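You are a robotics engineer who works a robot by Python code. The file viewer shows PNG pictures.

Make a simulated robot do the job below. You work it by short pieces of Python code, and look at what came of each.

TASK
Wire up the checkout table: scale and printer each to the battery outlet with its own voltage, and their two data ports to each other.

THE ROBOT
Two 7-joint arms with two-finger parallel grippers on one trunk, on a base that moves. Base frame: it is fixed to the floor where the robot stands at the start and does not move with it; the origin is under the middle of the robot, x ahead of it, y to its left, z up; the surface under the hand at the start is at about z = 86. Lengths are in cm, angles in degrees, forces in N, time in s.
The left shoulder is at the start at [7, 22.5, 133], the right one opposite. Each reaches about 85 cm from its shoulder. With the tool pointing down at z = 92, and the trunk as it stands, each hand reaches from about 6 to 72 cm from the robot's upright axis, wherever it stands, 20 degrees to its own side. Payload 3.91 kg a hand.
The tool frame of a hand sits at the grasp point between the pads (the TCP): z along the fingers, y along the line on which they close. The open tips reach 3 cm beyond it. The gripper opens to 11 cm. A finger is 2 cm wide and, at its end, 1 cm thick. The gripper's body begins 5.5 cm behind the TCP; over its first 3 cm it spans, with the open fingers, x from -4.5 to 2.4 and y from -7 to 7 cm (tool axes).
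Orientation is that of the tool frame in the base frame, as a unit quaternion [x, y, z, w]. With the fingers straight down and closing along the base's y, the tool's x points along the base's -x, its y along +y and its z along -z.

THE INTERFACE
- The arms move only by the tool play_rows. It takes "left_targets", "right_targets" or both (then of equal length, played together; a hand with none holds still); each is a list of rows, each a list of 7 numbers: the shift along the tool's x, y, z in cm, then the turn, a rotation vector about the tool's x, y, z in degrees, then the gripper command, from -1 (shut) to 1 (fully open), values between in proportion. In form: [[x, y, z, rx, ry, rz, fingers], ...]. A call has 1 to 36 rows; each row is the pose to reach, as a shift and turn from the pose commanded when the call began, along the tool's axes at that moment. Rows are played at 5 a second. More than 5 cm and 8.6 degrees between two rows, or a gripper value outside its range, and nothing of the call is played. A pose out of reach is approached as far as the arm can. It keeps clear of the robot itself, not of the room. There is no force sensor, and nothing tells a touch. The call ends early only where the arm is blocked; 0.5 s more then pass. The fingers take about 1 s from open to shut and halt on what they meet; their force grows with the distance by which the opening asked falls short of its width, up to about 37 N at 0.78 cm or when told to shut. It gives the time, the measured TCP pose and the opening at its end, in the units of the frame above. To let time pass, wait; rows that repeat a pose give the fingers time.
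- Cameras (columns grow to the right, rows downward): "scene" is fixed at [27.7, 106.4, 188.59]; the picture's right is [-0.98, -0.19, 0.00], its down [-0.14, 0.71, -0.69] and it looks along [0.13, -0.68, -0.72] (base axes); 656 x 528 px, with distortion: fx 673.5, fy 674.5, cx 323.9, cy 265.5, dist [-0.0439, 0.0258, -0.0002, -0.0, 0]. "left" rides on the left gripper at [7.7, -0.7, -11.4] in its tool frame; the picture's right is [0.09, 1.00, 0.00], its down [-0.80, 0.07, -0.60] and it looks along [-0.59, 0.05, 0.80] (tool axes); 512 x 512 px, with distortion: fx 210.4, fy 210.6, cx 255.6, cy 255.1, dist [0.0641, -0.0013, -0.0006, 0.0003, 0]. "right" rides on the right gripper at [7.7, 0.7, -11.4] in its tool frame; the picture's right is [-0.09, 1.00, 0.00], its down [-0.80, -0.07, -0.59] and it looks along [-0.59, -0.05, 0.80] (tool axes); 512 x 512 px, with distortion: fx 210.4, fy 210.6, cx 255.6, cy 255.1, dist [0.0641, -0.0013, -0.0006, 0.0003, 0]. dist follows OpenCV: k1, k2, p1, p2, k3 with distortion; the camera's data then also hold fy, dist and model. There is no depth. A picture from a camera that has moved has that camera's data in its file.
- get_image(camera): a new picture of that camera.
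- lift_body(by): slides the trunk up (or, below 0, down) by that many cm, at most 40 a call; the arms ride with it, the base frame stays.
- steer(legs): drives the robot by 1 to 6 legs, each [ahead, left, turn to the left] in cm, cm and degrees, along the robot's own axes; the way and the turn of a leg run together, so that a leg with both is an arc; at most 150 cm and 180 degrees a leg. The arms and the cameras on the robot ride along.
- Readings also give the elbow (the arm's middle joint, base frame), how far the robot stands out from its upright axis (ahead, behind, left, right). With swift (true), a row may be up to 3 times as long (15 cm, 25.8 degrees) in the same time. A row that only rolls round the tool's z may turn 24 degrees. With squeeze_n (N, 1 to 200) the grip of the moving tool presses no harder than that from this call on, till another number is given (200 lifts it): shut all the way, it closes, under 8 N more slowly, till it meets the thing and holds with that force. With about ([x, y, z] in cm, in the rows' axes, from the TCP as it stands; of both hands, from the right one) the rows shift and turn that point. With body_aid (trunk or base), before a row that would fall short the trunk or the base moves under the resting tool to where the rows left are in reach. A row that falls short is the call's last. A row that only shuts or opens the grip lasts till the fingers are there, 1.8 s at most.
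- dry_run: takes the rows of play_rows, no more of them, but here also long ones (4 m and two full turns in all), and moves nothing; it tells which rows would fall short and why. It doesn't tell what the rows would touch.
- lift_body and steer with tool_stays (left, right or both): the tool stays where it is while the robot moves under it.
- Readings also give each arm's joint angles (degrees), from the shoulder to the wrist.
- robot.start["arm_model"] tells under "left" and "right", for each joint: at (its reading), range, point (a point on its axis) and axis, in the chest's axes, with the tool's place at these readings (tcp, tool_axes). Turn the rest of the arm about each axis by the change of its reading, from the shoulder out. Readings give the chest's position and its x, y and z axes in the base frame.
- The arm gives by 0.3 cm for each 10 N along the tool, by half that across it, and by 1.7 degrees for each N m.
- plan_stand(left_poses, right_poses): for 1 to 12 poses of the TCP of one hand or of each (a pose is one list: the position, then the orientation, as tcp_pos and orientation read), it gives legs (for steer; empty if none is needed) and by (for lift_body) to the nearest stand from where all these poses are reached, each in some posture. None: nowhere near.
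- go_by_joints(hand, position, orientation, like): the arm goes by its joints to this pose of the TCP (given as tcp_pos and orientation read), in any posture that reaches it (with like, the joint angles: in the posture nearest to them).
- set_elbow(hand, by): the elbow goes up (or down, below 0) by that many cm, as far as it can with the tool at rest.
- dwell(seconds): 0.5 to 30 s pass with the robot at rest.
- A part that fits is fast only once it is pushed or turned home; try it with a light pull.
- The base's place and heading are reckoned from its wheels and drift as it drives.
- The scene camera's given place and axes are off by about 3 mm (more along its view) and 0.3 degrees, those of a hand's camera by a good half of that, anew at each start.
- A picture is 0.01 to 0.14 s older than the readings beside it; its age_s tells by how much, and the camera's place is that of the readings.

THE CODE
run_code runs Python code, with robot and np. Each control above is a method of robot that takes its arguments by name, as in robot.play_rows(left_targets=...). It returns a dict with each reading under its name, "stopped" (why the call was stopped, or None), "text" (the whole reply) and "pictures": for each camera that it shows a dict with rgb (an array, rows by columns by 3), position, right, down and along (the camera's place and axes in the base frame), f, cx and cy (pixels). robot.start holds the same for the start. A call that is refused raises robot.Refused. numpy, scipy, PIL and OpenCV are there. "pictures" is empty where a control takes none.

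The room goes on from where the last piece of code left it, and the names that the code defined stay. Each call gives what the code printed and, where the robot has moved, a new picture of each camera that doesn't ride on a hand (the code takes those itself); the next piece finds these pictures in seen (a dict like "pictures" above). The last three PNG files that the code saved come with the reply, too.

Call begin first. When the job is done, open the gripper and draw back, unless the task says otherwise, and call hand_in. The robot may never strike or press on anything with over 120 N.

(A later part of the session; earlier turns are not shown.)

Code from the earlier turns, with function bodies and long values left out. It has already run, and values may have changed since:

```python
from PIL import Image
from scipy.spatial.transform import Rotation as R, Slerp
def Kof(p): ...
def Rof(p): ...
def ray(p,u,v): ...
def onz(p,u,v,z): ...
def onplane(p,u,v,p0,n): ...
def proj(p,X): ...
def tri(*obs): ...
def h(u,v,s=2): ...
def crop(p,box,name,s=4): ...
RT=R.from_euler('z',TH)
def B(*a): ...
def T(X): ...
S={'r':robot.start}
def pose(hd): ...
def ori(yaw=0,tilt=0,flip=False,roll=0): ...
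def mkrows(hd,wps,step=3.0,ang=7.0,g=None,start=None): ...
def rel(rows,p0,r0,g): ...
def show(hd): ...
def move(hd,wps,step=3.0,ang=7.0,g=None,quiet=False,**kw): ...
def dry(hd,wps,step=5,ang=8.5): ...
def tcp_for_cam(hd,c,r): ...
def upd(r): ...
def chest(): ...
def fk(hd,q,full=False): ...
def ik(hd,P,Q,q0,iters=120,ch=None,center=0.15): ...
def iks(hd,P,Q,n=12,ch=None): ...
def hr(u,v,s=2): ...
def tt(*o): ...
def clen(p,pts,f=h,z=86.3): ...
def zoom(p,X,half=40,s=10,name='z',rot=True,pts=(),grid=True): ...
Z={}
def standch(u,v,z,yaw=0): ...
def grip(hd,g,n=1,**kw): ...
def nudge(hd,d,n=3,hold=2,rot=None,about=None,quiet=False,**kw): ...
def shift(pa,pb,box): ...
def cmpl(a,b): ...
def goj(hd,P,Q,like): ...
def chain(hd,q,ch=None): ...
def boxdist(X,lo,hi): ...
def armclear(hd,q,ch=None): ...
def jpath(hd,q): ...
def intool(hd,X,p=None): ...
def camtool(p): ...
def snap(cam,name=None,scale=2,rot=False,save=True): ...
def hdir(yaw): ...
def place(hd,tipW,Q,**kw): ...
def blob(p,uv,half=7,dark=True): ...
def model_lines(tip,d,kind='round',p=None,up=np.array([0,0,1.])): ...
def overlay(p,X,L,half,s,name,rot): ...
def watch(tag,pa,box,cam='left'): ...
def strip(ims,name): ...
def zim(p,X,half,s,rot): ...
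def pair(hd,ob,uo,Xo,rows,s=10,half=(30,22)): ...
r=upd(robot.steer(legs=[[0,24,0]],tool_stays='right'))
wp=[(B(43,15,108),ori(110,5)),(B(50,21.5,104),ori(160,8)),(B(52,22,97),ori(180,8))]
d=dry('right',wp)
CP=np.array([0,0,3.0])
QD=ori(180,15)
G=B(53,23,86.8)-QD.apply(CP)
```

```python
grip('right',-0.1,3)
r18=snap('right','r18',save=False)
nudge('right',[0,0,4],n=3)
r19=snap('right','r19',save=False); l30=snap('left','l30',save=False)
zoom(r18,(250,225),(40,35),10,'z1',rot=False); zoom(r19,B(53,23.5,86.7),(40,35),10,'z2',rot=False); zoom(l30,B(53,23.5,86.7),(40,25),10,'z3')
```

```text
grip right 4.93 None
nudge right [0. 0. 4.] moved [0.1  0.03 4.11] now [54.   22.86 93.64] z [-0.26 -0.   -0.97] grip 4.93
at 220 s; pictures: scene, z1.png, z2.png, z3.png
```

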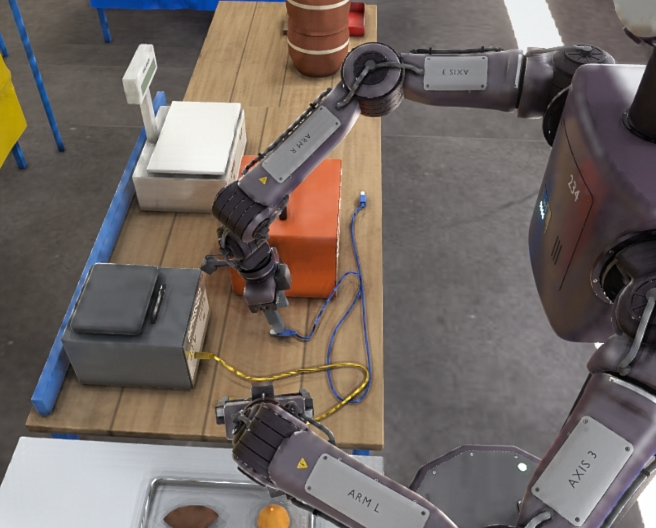

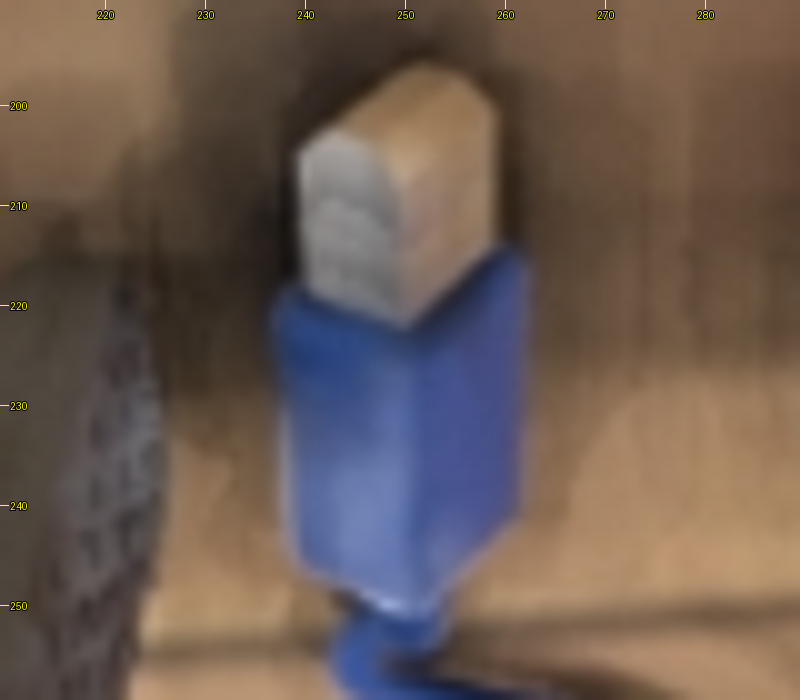

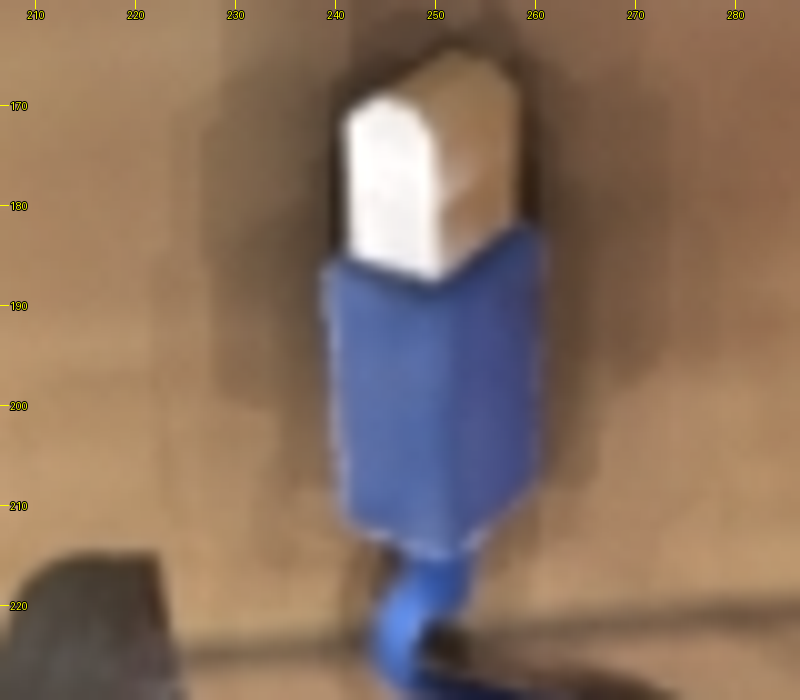

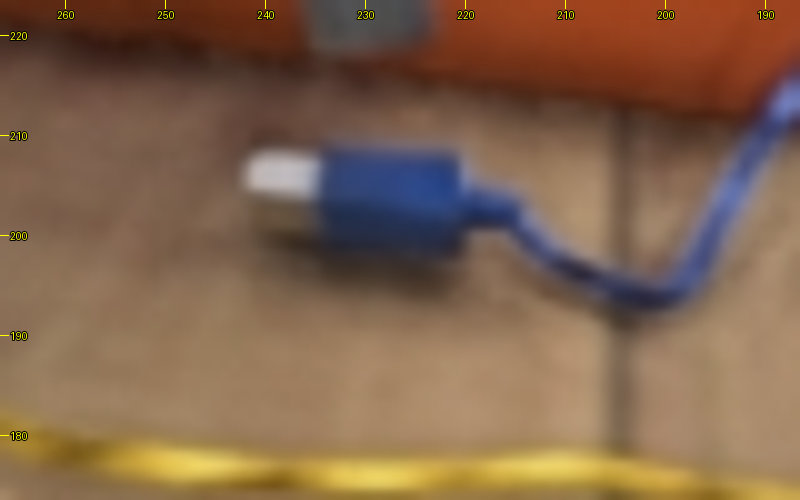

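```python
from scipy.optimize import least_squares
DIM=dict(w=1.25,h=1.62,L=2.6,tw=0.85,th=1.24,tL=1.35)
def mp(part,x,y,z,D=DIM):
    # plug frame: origin at shoulder centre, x to the tip, y narrow side, z long side
    return np.array([-D['L']*x,y*D['w']/2,z*D['h']/2]) if part=='b' else np.array([D['tL']*x,y*D['tw']/2,z*D['th']/2])
def fitplug(obs,p0,R0,dims=False):
    def un(x):
        D=dict(DIM)
        if dims: D.update(w=x[6],h=x[7],L=x[8])
        return x[:3],R.from_rotvec(x[3:6])*R0,D
    def f(x):
        P,Q,D=un(x); return np.concatenate([proj(o[0],P+Q.apply(mp(*m,D)))-o[1:] for m,o in obs])
    s=least_squares(f,np.r_[p0,0,0,0,[DIM['w'],DIM['h'],DIM['L']] if dims else []]); P,Q,D=un(s.x)
    print('plug',T(P),'yaw,pitch,roll',(RT.inv()*Q).as_euler('ZYX',degrees=True),'rms',round(np.sqrt((s.fun**2).mean()),2),{k:round(float(v),2) for k,v in D.items()} if dims else '')
    return P,Q
z2,z3=Z['z2'],Z['z3']
obs=[(('b',0,-1,1),z2(442,296)),(('b',0,1,1),z2(326,267)),(('b',0,-1,-1),z2(538,223)),(('b',1,-1,1),z2(448,560)),(('b',1,1,1),z2(342,520)),(('b',1,-1,-1),z2(540,480)),
 (('b',0,-1,1),z3(322,148)),(('b',1,-1,1),z3(462,150)),(('b',0,1,1),z3(318,200)),(('b',1,1,1),z3(466,203)),(('b',0,1,-1),z3(320,248)),(('b',1,1,-1),z3(462,258))]
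PP,PQ=fitplug(obs,B(54,23.5,87),RT*R.from_euler('x',-33,degrees=True),dims=True)
PP,PQ=fitplug(obs[:6],B(54,23.5,87),RT*R.from_euler('x',-33,degrees=True))
def rolled(yaw,rl,tilt,flip): return ori(yaw,tilt,flip,roll=rl)
for flip in (False,True):
    q=S['r']['left_joint angles']; print('flip',flip)
    for C,rl in [(B(55.5,25,100),-20),(B(55.5,23.5,86.8),-20),(B(54,28,100),-55),(B(54,28,100),-90)]:
        Q=rolled(0,rl,0,flip); P=C-Q.apply(CP); q,e,m=ik('left',P,Q,q); print('  ',T(P),T(Q.apply([0,0,1])),q.round(0),round(e,2),round(m),chain('left',q)[3:6].round(0).tolist())
```

```text
plug [54.4  23.14 87.25] yaw,pitch,roll [ -3.77   6.55 -33.51] rms 0.4 {'w': 1.12, 'h': 1.49, 'L': 2.47, 'tw': 0.85, 'th': 1.24, 'tL': 1.35}
plug [53.51 23.23 85.89] yaw,pitch,roll [ -4.15   7.92 -33.37] rms 0.18 
flip False
   [ 55.5   26.03 102.82] [-0.   -0.34 -0.94] [ 77.  -0. -83.  54. -72.  -2. 140.] 0.0 12 [[37.0, 57.0, 129.0], [56.0, 35.0, 128.0], [55.0, 33.0, 121.0]]
   [55.5  24.53 89.62] [-0.   -0.34 -0.94] [ 57. -13. -53.  24. -62. -30. 101.] 0.0 10 [[32.0, 50.0, 121.0], [56.0, 37.0, 112.0], [55.0, 31.0, 107.0]]
   [ 54.    30.46 101.72] [-0.   -0.82 -0.57] [ 52.  22. -61.  72. -58.   9. 121.] 0.0 26 [[30.0, 68.0, 119.0], [53.0, 51.0, 118.0], [54.0, 46.0, 113.0]]
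   [ 54.  31. 100.] [ 0. -1. -0.] [ 43.  18. -59.  52. -49.  48. 104.] 0.0 35 [[28.0, 66.0, 115.0], [53.0, 55.0, 105.0], [54.0, 50.0, 100.0]]
flip True
   [ 55.5   26.03 102.82] [-0.   -0.34 -0.94] [  86.    0. -100.   59.  -62.   12.  -30.] 0.0 22 [[38.0, 57.0, 133.0], [54.0, 34.0, 128.0], [55.0, 33.0, 121.0]]
   [55.5  24.53 89.62] [-0.   -0.34 -0.94] [ 68. -13. -97.  29. -57.   6. -50.] 0.0 10 [[34.0, 50.0, 125.0], [55.0, 33.0, 115.0], [55.0, 31.0, 107.0]]
   [ 54.    30.46 101.72] [-0.   -0.82 -0.57] [ 61.  26. -77.  75. -46.  17. -49.] 0.0 38 [[32.0, 70.0, 122.0], [53.0, 51.0, 118.0], [54.0, 46.0, 113.0]]
   [ 54.  31. 100.] [ 0. -1. -0.] [ 46.  22. -70.  57. -32.  52. -62.] 0.0 45 [[28.0, 68.0, 116.0], [51.0, 55.0, 105.0], [54.0, 50.0, 100.0]]
at 220 s; pictures: none, as the robot has not moved
```

```python
move('right',[(B(50,22,101),ori(0,0,True)),(B(41,20,104),ori(0,40,True))],g=-0.4)
move('left',[(B(52,44,108),ori(-90,30))],quiet=True)
r=upd(robot.steer(legs=[[4,6,0]],tool_stays='both')); print(r['stopped'],S['r']['robot x, y, heading'],T(chest()[0])); show('right')
QT=ori(-4,0,True,roll=-22)
wp=[(B(53,36,106),ori(-140,25)),(B(55.5,23.1,92.5)-QT.apply(CP),QT)]
d=dry('left',wp)
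if 'every row' in d['text']: move('left',wp,g=-0.55)
l31=snap('left','l31'); r20=snap('right','r20')
```

```text
right T [ 41.06  19.94 104.01] z [ 0.64 -0.   -0.76] x [ 0.76 -0.    0.64] grip 3.28 J [101.3, 43.1, -127.0, 137.8, -62.4, -55.5, -1.5] elbow [ 31.08  -5.57 138.97]
  err [ 0.06 -0.06  0.01] 0.13
None [-1.9, 39.67, 8.8] [  3.92  39.55 135.36]
right T [ 41.2   20.02 103.99] z [ 0.64 -0.   -0.76] x [ 0.76 -0.    0.64] grip 3.28 J [108.7, 58.1, -140.4, 143.8, -43.4, -58.8, -24.8] elbow [ 27.36  -7.62 139.55]
every row is in reach
left T [55.68 24.04 95.29] z [-0.03 -0.37 -0.93] x [ 1.   -0.08  0.  ] grip 2.49 J [83.0, -10.6, -116.5, 51.6, -45.1, 19.6, -24.1] elbow [ 39.06  55.18 131.35]
  err [ 0.1  -0.18  0.01] 0.38
at 230 s; pictures: scene, l31.png, r20.png
```

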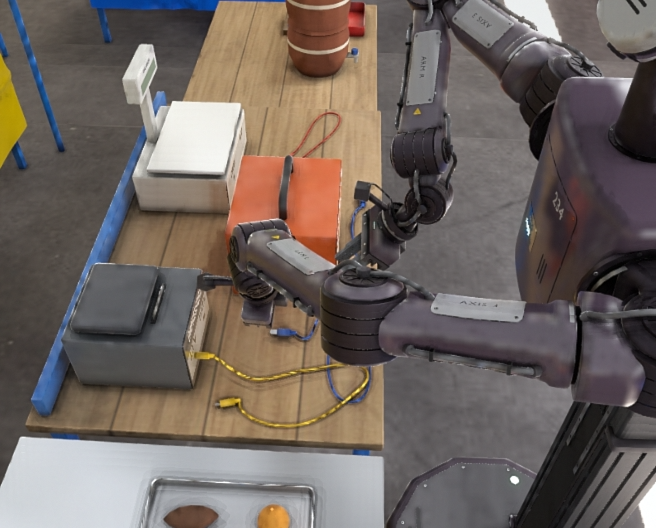

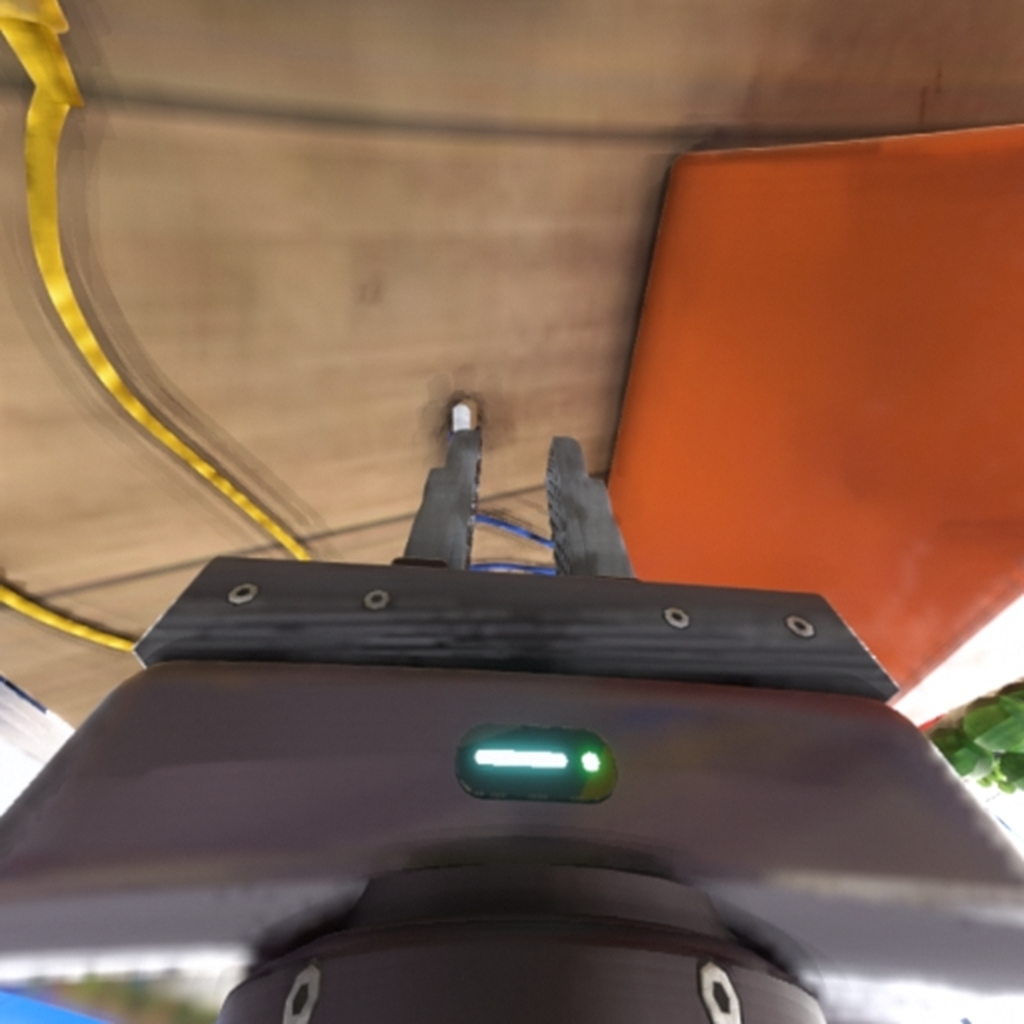

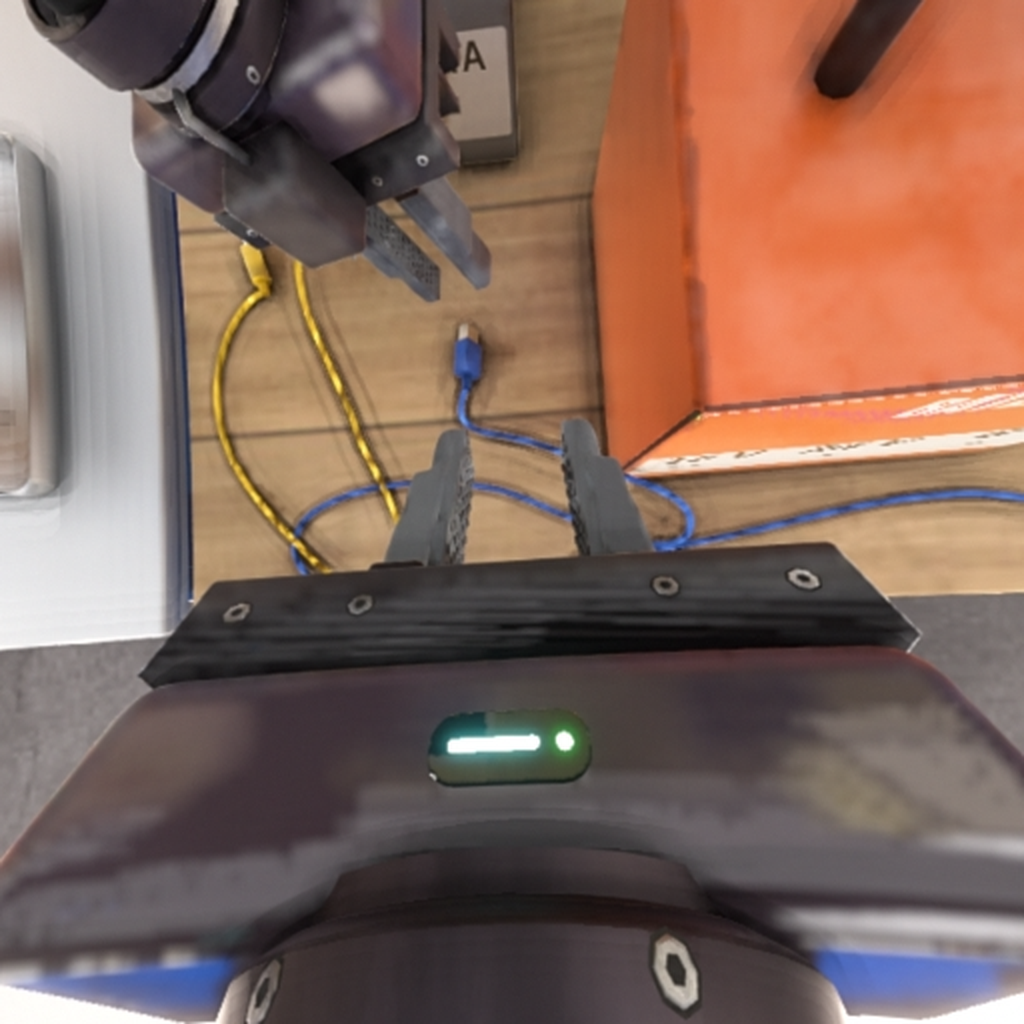

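```python
X,e=tri((l31,*h(465,413)),(r20,*h(468,332))); print(T(X),e)
TC=X.copy(); TC[2]=87.05
move('left',[(TC+hdir(-4)*0.6-QT.apply([0,0,3+2.2]),QT)],step=1.2,g=-0.58)
l32=snap('left','l32',save=False); r21=snap('right','r21',save=False)
zoom(l32,(256,222),(40,35),11,'z1',rot=False); zoom(r21,X,(30,28),14,'z2',rot=False)
```

```text
[54.9  23.17 87.36] [0.06 0.06]
left T [55.5  25.4  91.88] z [-0.03 -0.37 -0.93] x [ 1.   -0.07 -0.  ] grip 2.26 J [79.1, -10.4, -118.5, 49.0, -42.8, 19.0, -25.8] elbow [ 38.38  55.36 129.33]
  err [-0.13  0.33  0.01] 0.26
at 232 s; pictures: scene, z1.png, z2.png
```

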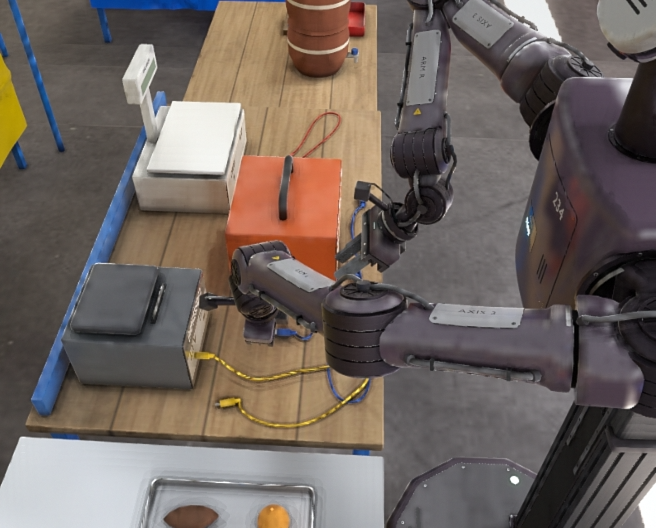

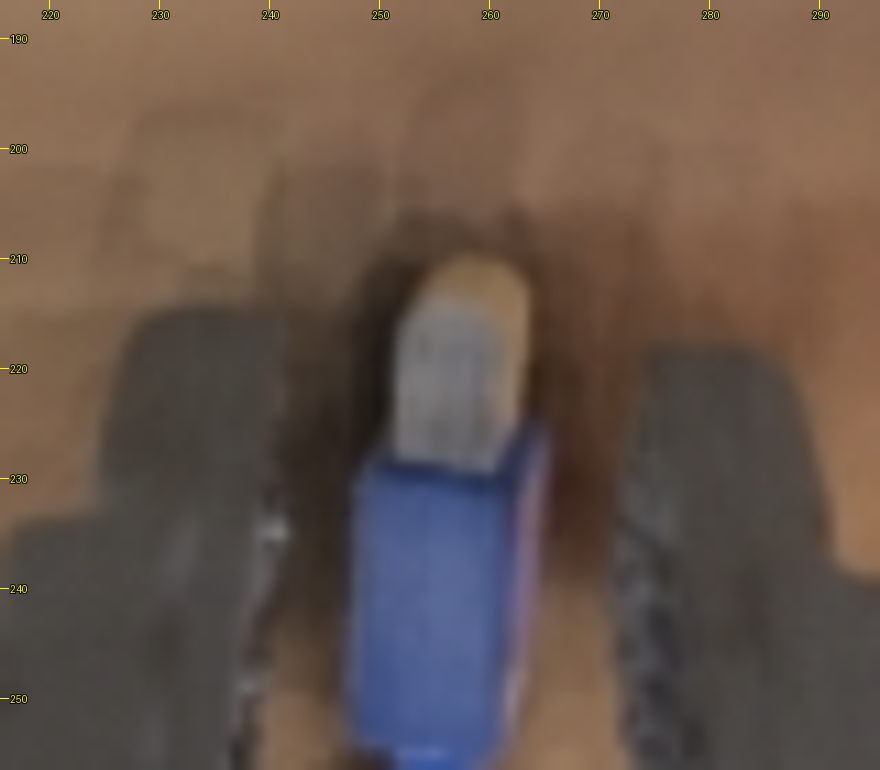

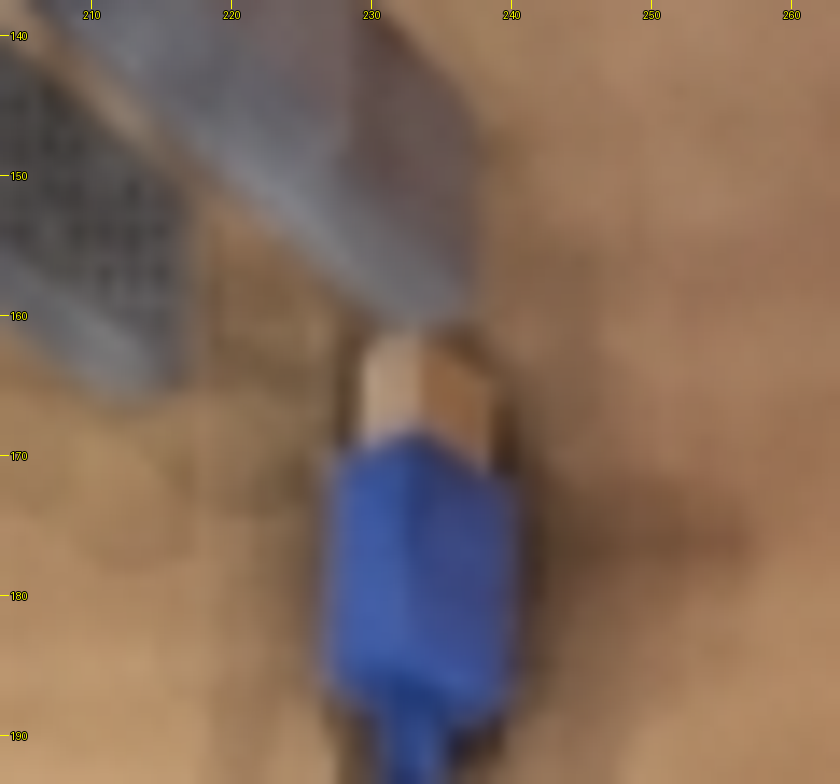

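```python
DIM.update(w=1.18,h=1.55,L=2.5,tL=1.3)
z1,z2=Z['z1'],Z['z2']
obs=[(('b',0,1,1),z1(357,478)),(('b',0,-1,1),z1(510,490)),(('b',0,-1,-1),z1(546,428)),(('b',1,1,1),z1(348,742)),(('b',1,-1,1),z1(498,762)),(('t',0,1,1),z1(393,460)),(('t',0,-1,1),z1(497,473)),
 (('b',0,-1,1),z2(415,428)),(('b',0,1,1),z2(333,460)),(('b',0,-1,-1),z2(512,482)),(('b',1,-1,1),z2(410,655)),(('b',1,1,1),z2(322,682)),(('b',1,-1,-1),z2(514,700))]
PP,PQ=fitplug(obs,B(54,23.2,87),RT*R.from_euler('x',-33,degrees=True))
Pt,Qt=l32['tcp']
print('shoulder in tool',Qt.inv().apply(PP-Pt),'axis',Qt.inv().apply(PQ.apply([1,0,0])),'h-axis',Qt.inv().apply(PQ.apply([0,0,1])))
print('shoulder top',Qt.inv().apply(PP+PQ.apply([0,0,.78])-Pt),'tip end',Qt.inv().apply(PP+PQ.apply([1.3,0,0])-Pt))
for y in(-2.13,2.13):
    for x in (-1,1): print('finger corner',T(Pt+Qt.apply([x,y,3])))
print('low corner of plug',min((PP+PQ.apply(mp(a,x,y,z)))[2] for a in 'bt' for x in(0,.85) for y in(1,-1) for z in(1,-1)))
```

```text
plug [54.12 23.31 87.24] yaw,pitch,roll [ -3.13   6.13 -35.94] rms 0.63 
shoulder in tool [-1.3   0.29  5.09] axis [ 0.99 -0.05  0.09] h-axis [ 0.07 -0.24 -0.97]
shoulder top [-1.24  0.1   4.34] tip end [-0.01  0.22  5.21]
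finger corner [54.63 26.3  88.27]
finger corner [56.62 26.16 88.26]
finger corner [54.37 22.36 89.87]
finger corner [56.36 22.22 89.86]
low corner of plug 86.27183822282379
at 232 s; pictures: none, as the robot has not moved
```

```python
def tnudge(hd,d,**kw): return nudge(hd,T(pose(hd)[1].apply(d)),**kw)
grip('left',-0.66,1)
tnudge('left',[-0.04,0.2,2.4],n=4,hold=2)
rows=[]
a=snap('left','a',save=False); b=snap('right','b',save=False); rows.append(np.hstack([zim(a,(256,228),(32,28),8,False),zim(b,X,(32,28),8,False)]))
grip('left',-1,3,squeeze_n=25)
a=snap('left','a',save=False); b=snap('right','b',save=False); rows.append(np.hstack([zim(a,(256,228),(32,28),8,False),zim(b,X,(32,28),8,False)]))
nudge('left',[0,0.5,4],n=4)
a=snap('left','a',save=False); b=snap('right','b',save=False); rows.append(np.hstack([zim(a,(256,228),(32,28),8,False),zim(b,X+B(0,.5,4),(32,28),8,False)]))
Image.fromarray(np.vstack(rows)).save('z1.png')
```

```text
grip left 1.86 None
nudge left [-0.1  -1.07 -2.15] moved [ 0.04 -1.12 -2.25] now [55.46 24.23 89.59] z [-0.02 -0.37 -0.93] grip 1.86
grip left 0.68 None
nudge left [-0.   0.5  4. ] moved [-0.09  0.73  4.12] now [55.3  25.03 93.77] z [-0.02 -0.37 -0.93] grip 0.68
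at 237 s; pictures: scene, z1.png
```

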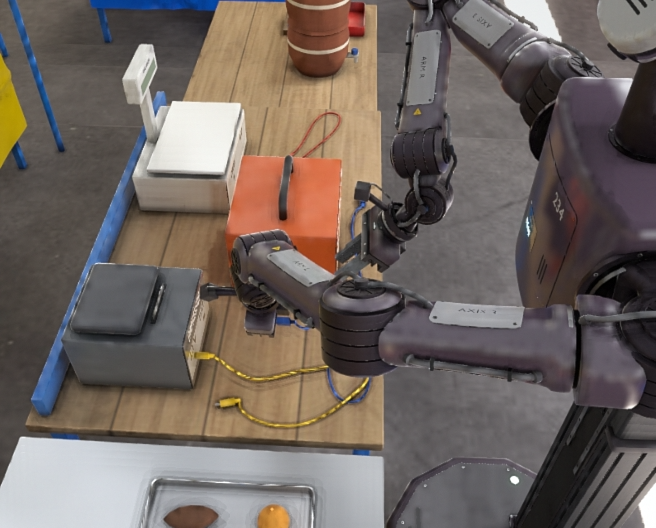

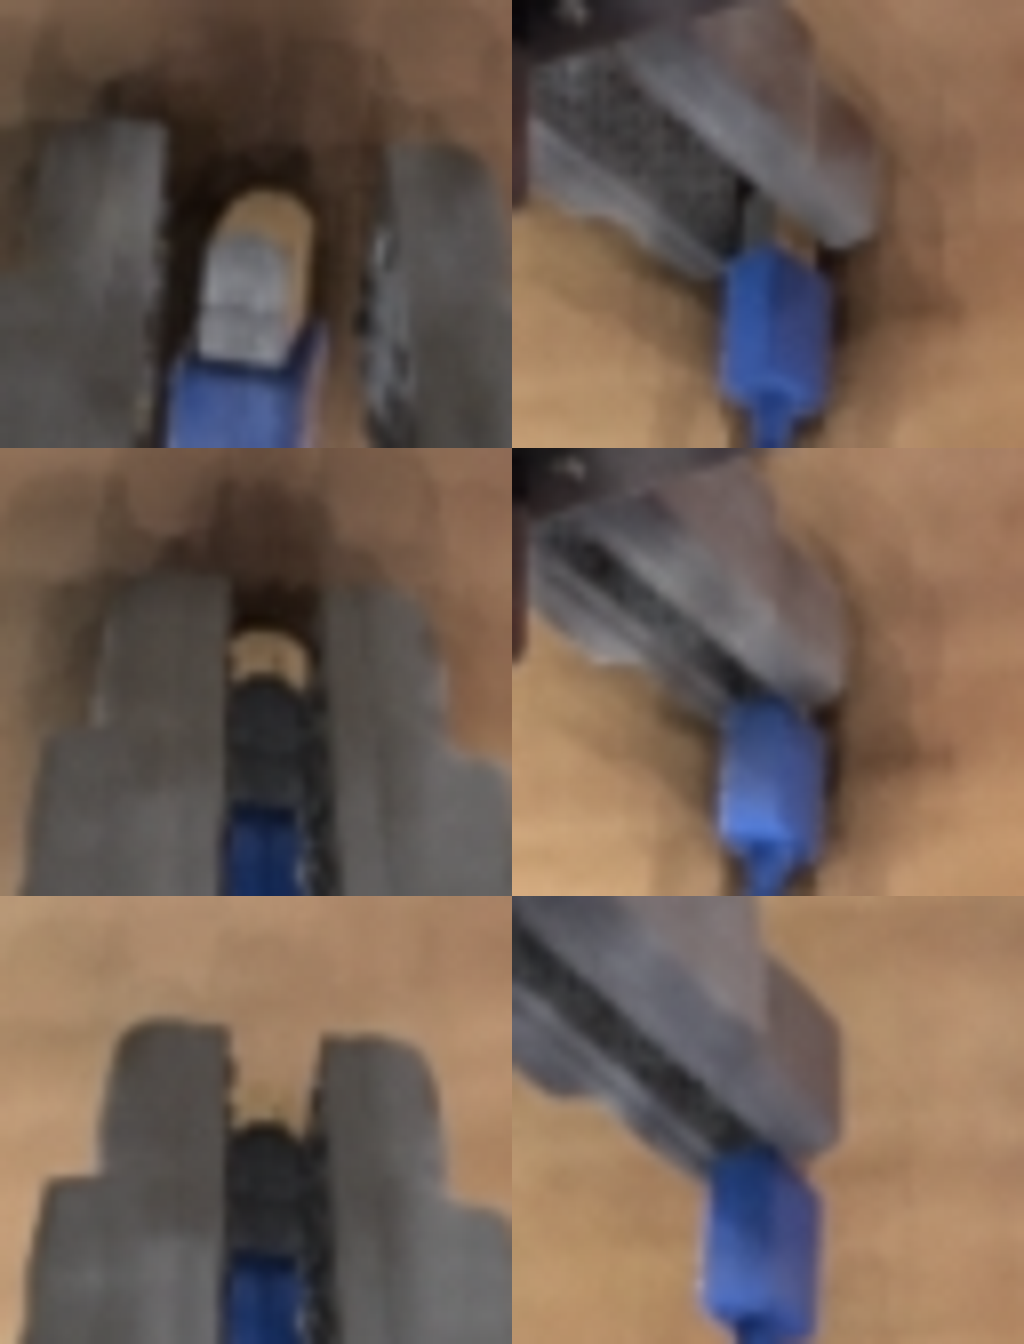

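```python
Q1=ori(0,0,True,roll=-45); Q2=ori(5,0,True,roll=-90)
wp=[(B(56,26,98)-Q1.apply(CP),Q1),(B(57.5,27,100)-Q2.apply(CP),Q2)]
d=dry('left',wp)
if 'every row' in d['text']: move('left',wp,step=1.5,ang=5)
QI=ori(0,45,True)
move('right',[(B(48,26.5,105),QI)],g=-0.4)
l33=snap('left','l33'); r22=snap('right','r22')
```

```text
every row is in reach
left T [ 57.4   29.7  100.01] z [ 0.08 -1.   -0.  ] x [ 1.    0.08 -0.01] grip 0.68 J [51.1, 19.5, -89.2, 60.4, 2.3, 46.1, -37.1] elbow [ 32.88  70.69 117.76]
  err [ 0.17 -0.29  0.01] 0.59
right T [ 47.92  26.57 104.91] z [ 0.7   0.   -0.71] x [0.71 0.   0.7 ] grip 3.28 J [97.1, 38.7, -119.9, 130.5, -64.7, -56.8, -2.5] elbow [ 35.53   0.08 137.66]
  err [-0.08  0.07 -0.09] 0.36
at 242 s; pictures: scene, l33.png, r22.png
```

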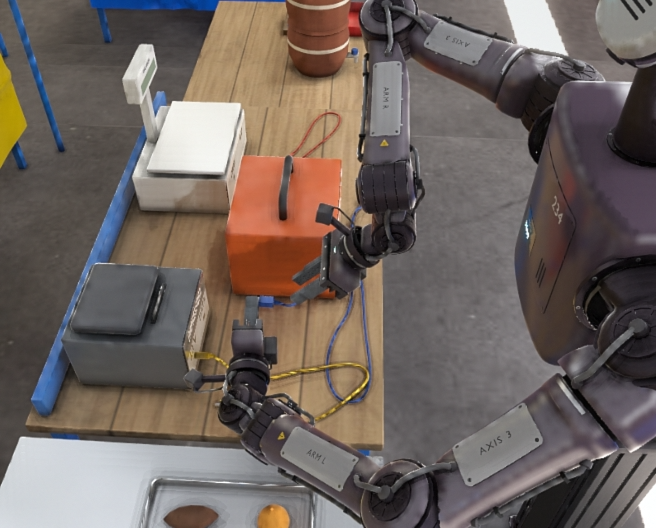

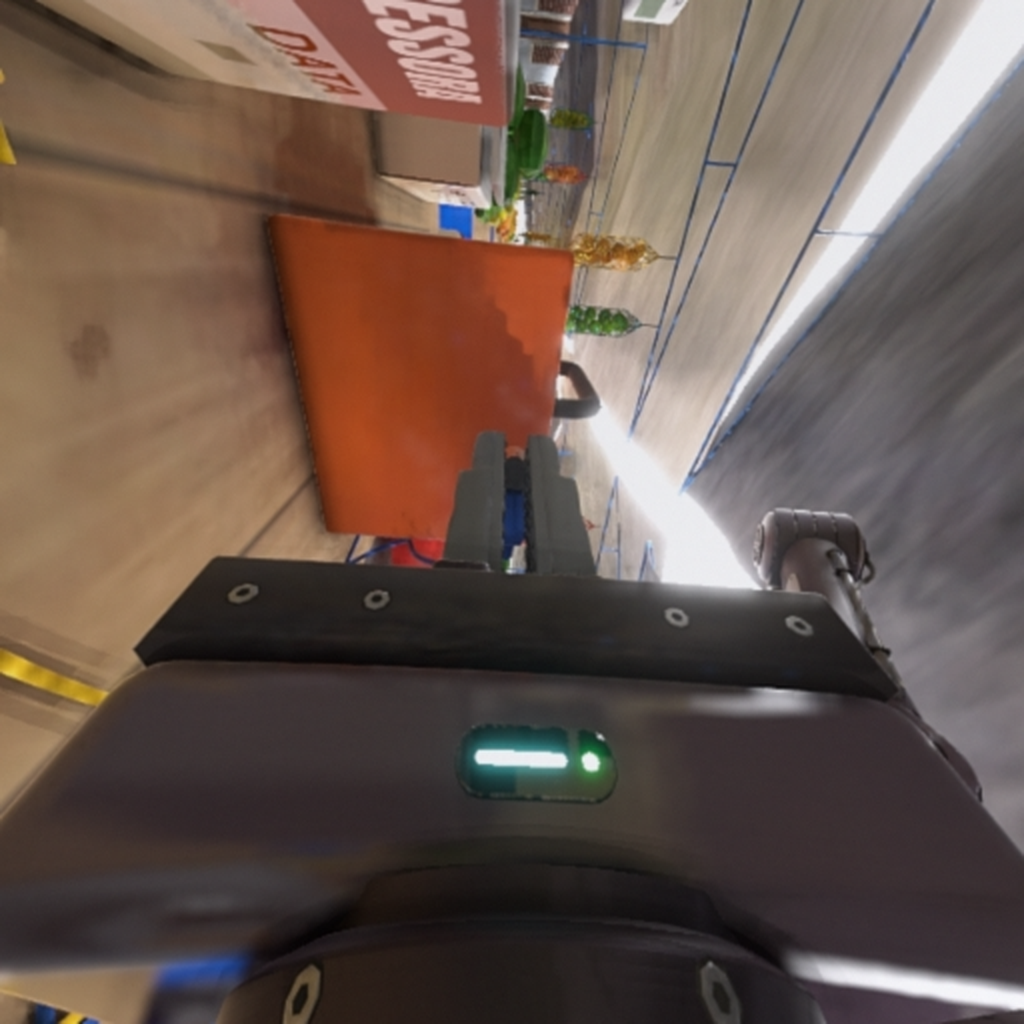

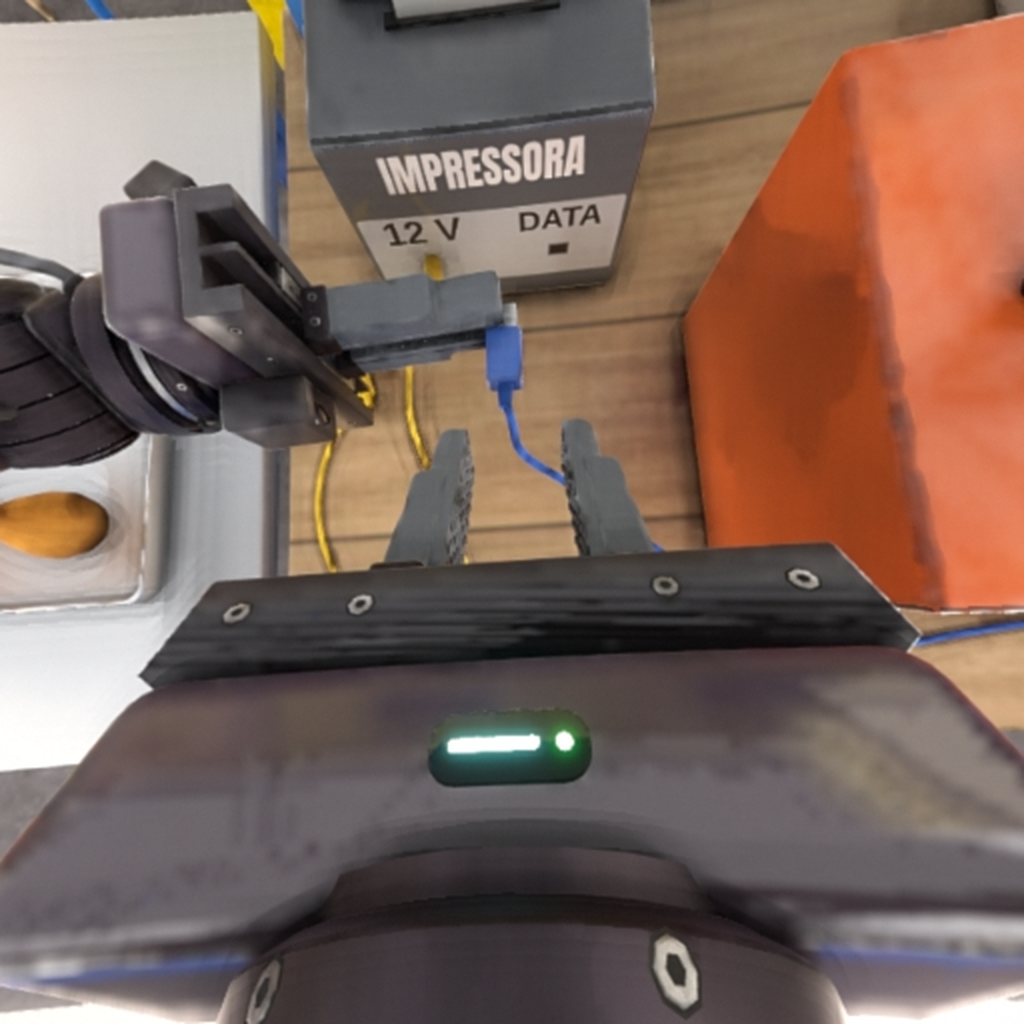

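```python
zax=l33['tcp'][0][2]
fl,fr,rl_,rr=[onz(r22,*h(*q),zax+0.59) for q in [(486,328),(521,326),(488,381),(522,380)]]
print(T(fl),T(fr),T(rl_),T(rr)); SH=(fl+fr)/2; SH[2]=zax
print('left says',T(l33['tcp'][0]+l33['tcp'][1].apply([-1.25,0,3])))
G=SH+B(-3.18,0,1.93)
move('right',[(G+B(-1.2,0,1.2),QI)],step=1.2)
r23=snap('right','r23',save=False); zoom(r23,(257,215),(45,40),10,'z1',rot=False)
s=snap('scene','s',save=False); zoom(s,SH,(45,35),10,'z2',rot=False)
```

```text
[ 56.46  27.43 100.54] [ 56.4   25.84 100.54] [ 53.95  27.48 100.54] [ 53.86  25.96 100.54]
left says [56.42 26.77 99.95]
right T [ 52.18  26.53 103.03] z [ 0.71  0.   -0.7 ] x [ 0.7  -0.    0.71] grip 3.28 J [97.1, 39.0, -123.5, 122.6, -49.9, -54.9, -17.0] elbow [ 35.29   0.02 136.87]
  err [ 0.13 -0.1  -0.05] 0.41
at 243 s; pictures: scene, z1.png, z2.png
```

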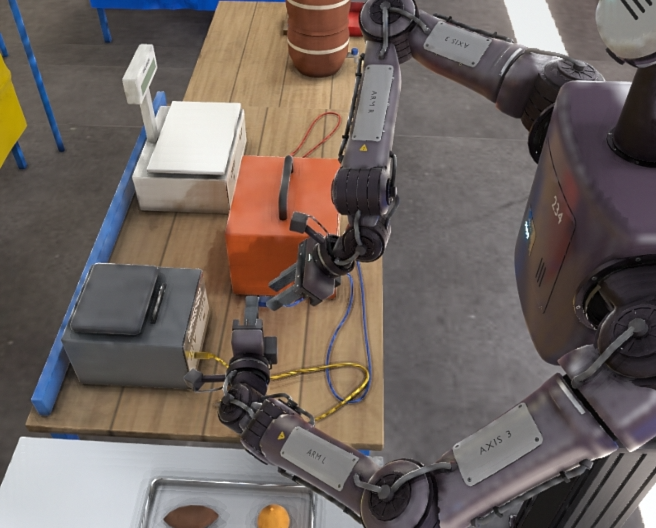

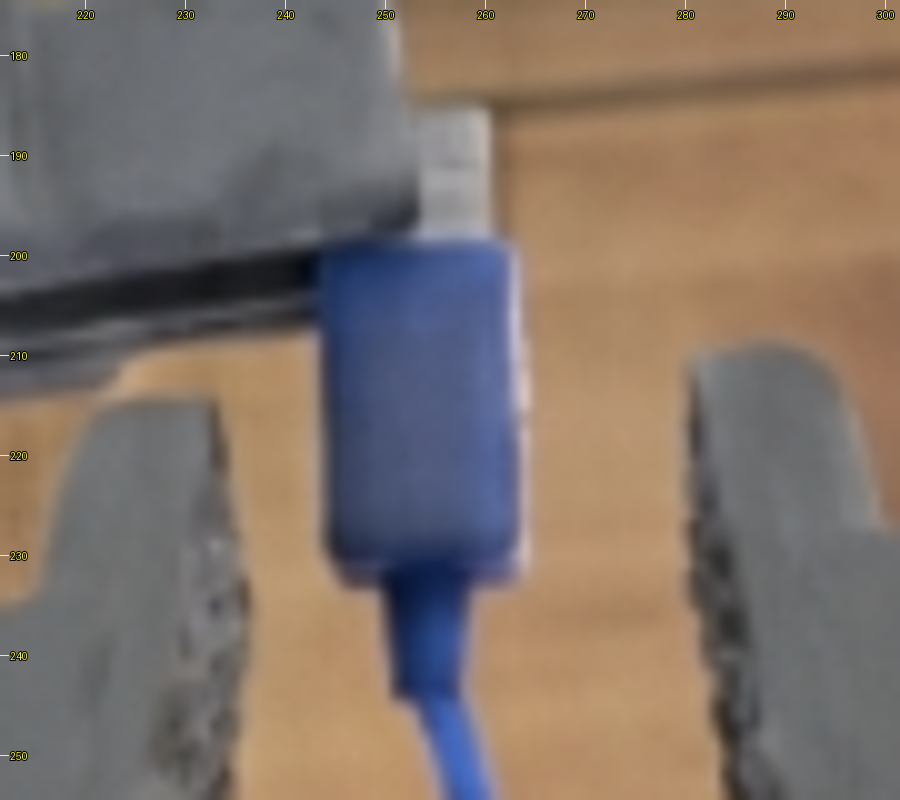

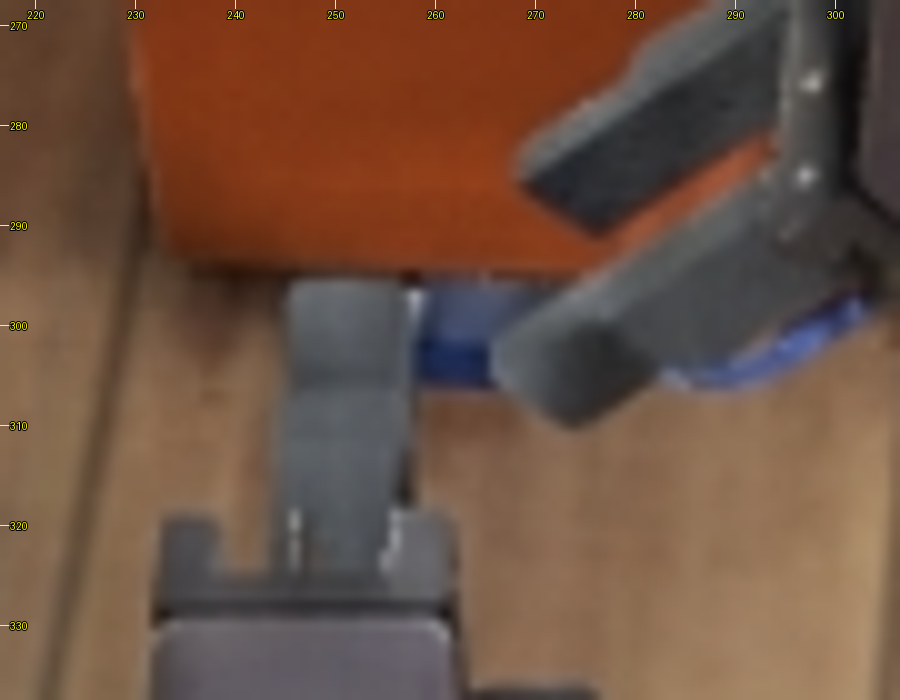

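```python
z1=Z['z1']
f=onz(*z1(420,240),zax+0.59); b=onz(*z1(427,570),zax+0.59); d=T(f-b); print(T(f),'yaw',np.degrees(np.arctan2(d[1],d[0])))
SH=f.copy(); SH[2]=zax
Pt,Qt=r23['tcp']; dd=T(SH+B(-3.2,0,1.93)-Pt); print(dd, Qt.inv().apply(SH-Pt))
nudge('right',dd+[0,0.1,0],rot=[0,0,-2],about=SH+B(-1.2,0,0)-B(dd),n=3)
r24=snap('right','r24',save=False); zoom(r24,(257,215),(45,40),10,'z1',rot=False)
s=snap('scene','s',save=False); zoom(s,SH,(45,35),10,'z2',rot=False)
```

```text
[ 56.52  26.6  100.54] yaw -2.2429047372642126
[ 1.15  0.08 -1.14] [ 0.87 -0.06  5.25]
nudge right [ 1.15  0.18 -1.14] moved [ 1.15  0.35 -1.23] now [ 53.32  26.88 101.8 ] z [ 0.71 -0.03 -0.71] grip 3.28
at 244 s; pictures: scene, z1.png, z2.png
```

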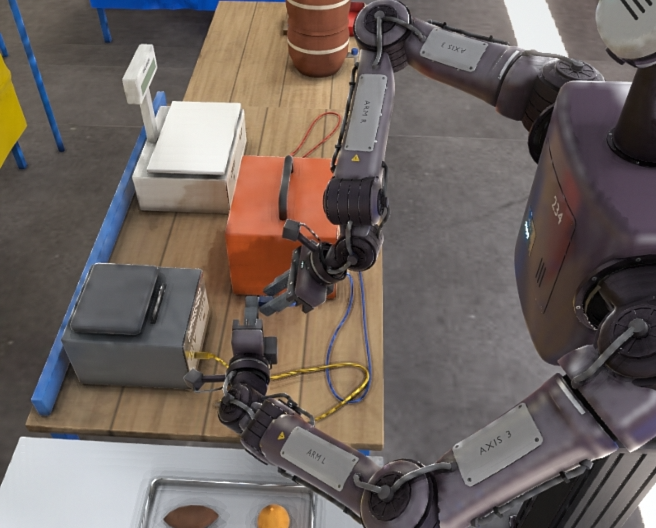

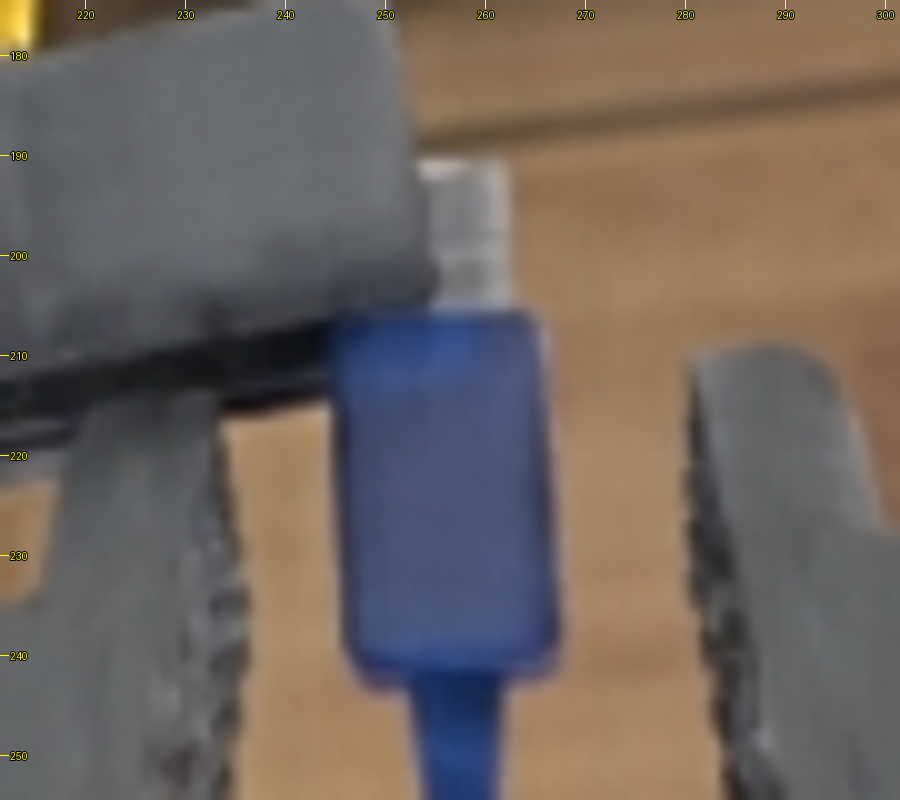

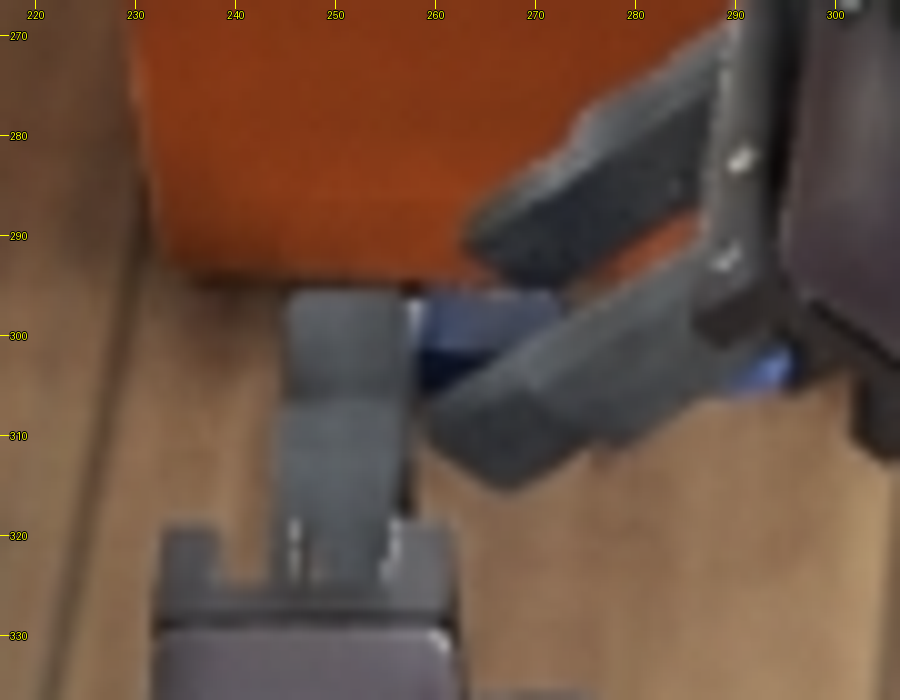

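```python
nudge('right',[0,0.1,0],n=1,hold=1)
grip('right',-1,3,squeeze_n=200)
grip('left',-0.55,2,squeeze_n=200)
nudge('left',[1,6,0],n=3,hold=0)
r25=snap('right','r25',save=False); zoom(r25,(257,215),(45,40),10,'z1',rot=False)
Qa=ori(5,0,True,roll=-60); Qb=ori(-130,35)
QL=ori(-72,45)
wp=[(B(58,44,104),Qa),(B(58,46,104),Qb),(tcp_for_cam('left',B(55,57,102),QL),QL)]
d=dry('left',wp)
if 'every row' in d['text']: move('left',wp,g=1.0)
l34=snap('left','l34',rot=True)
```

```text
nudge right [0.  0.1 0. ] moved [0.   0.02 0.02] now [ 53.33  26.9  101.82] z [ 0.71 -0.03 -0.7 ] grip 3.28
grip right 1.46 None
grip left 2.49 None
nudge left [1. 6. 0.] moved [ 1.2   6.08 -0.11] now [58.63 35.68 99.85] z [ 0.08 -1.   -0.  ] grip 2.49
every row is in reach
left T [59.77 44.46 99.48] z [ 0.22 -0.68 -0.71] x [-0.22  0.67 -0.71] grip 10.94 J [65.0, 39.9, -84.2, 85.1, -39.6, 7.2, 55.4] elbow [ 32.04  80.28 125.15]
  err [-0.07  0.09  0.1 ] 0.28
at 254 s; pictures: scene, z1.png, l34.png
```

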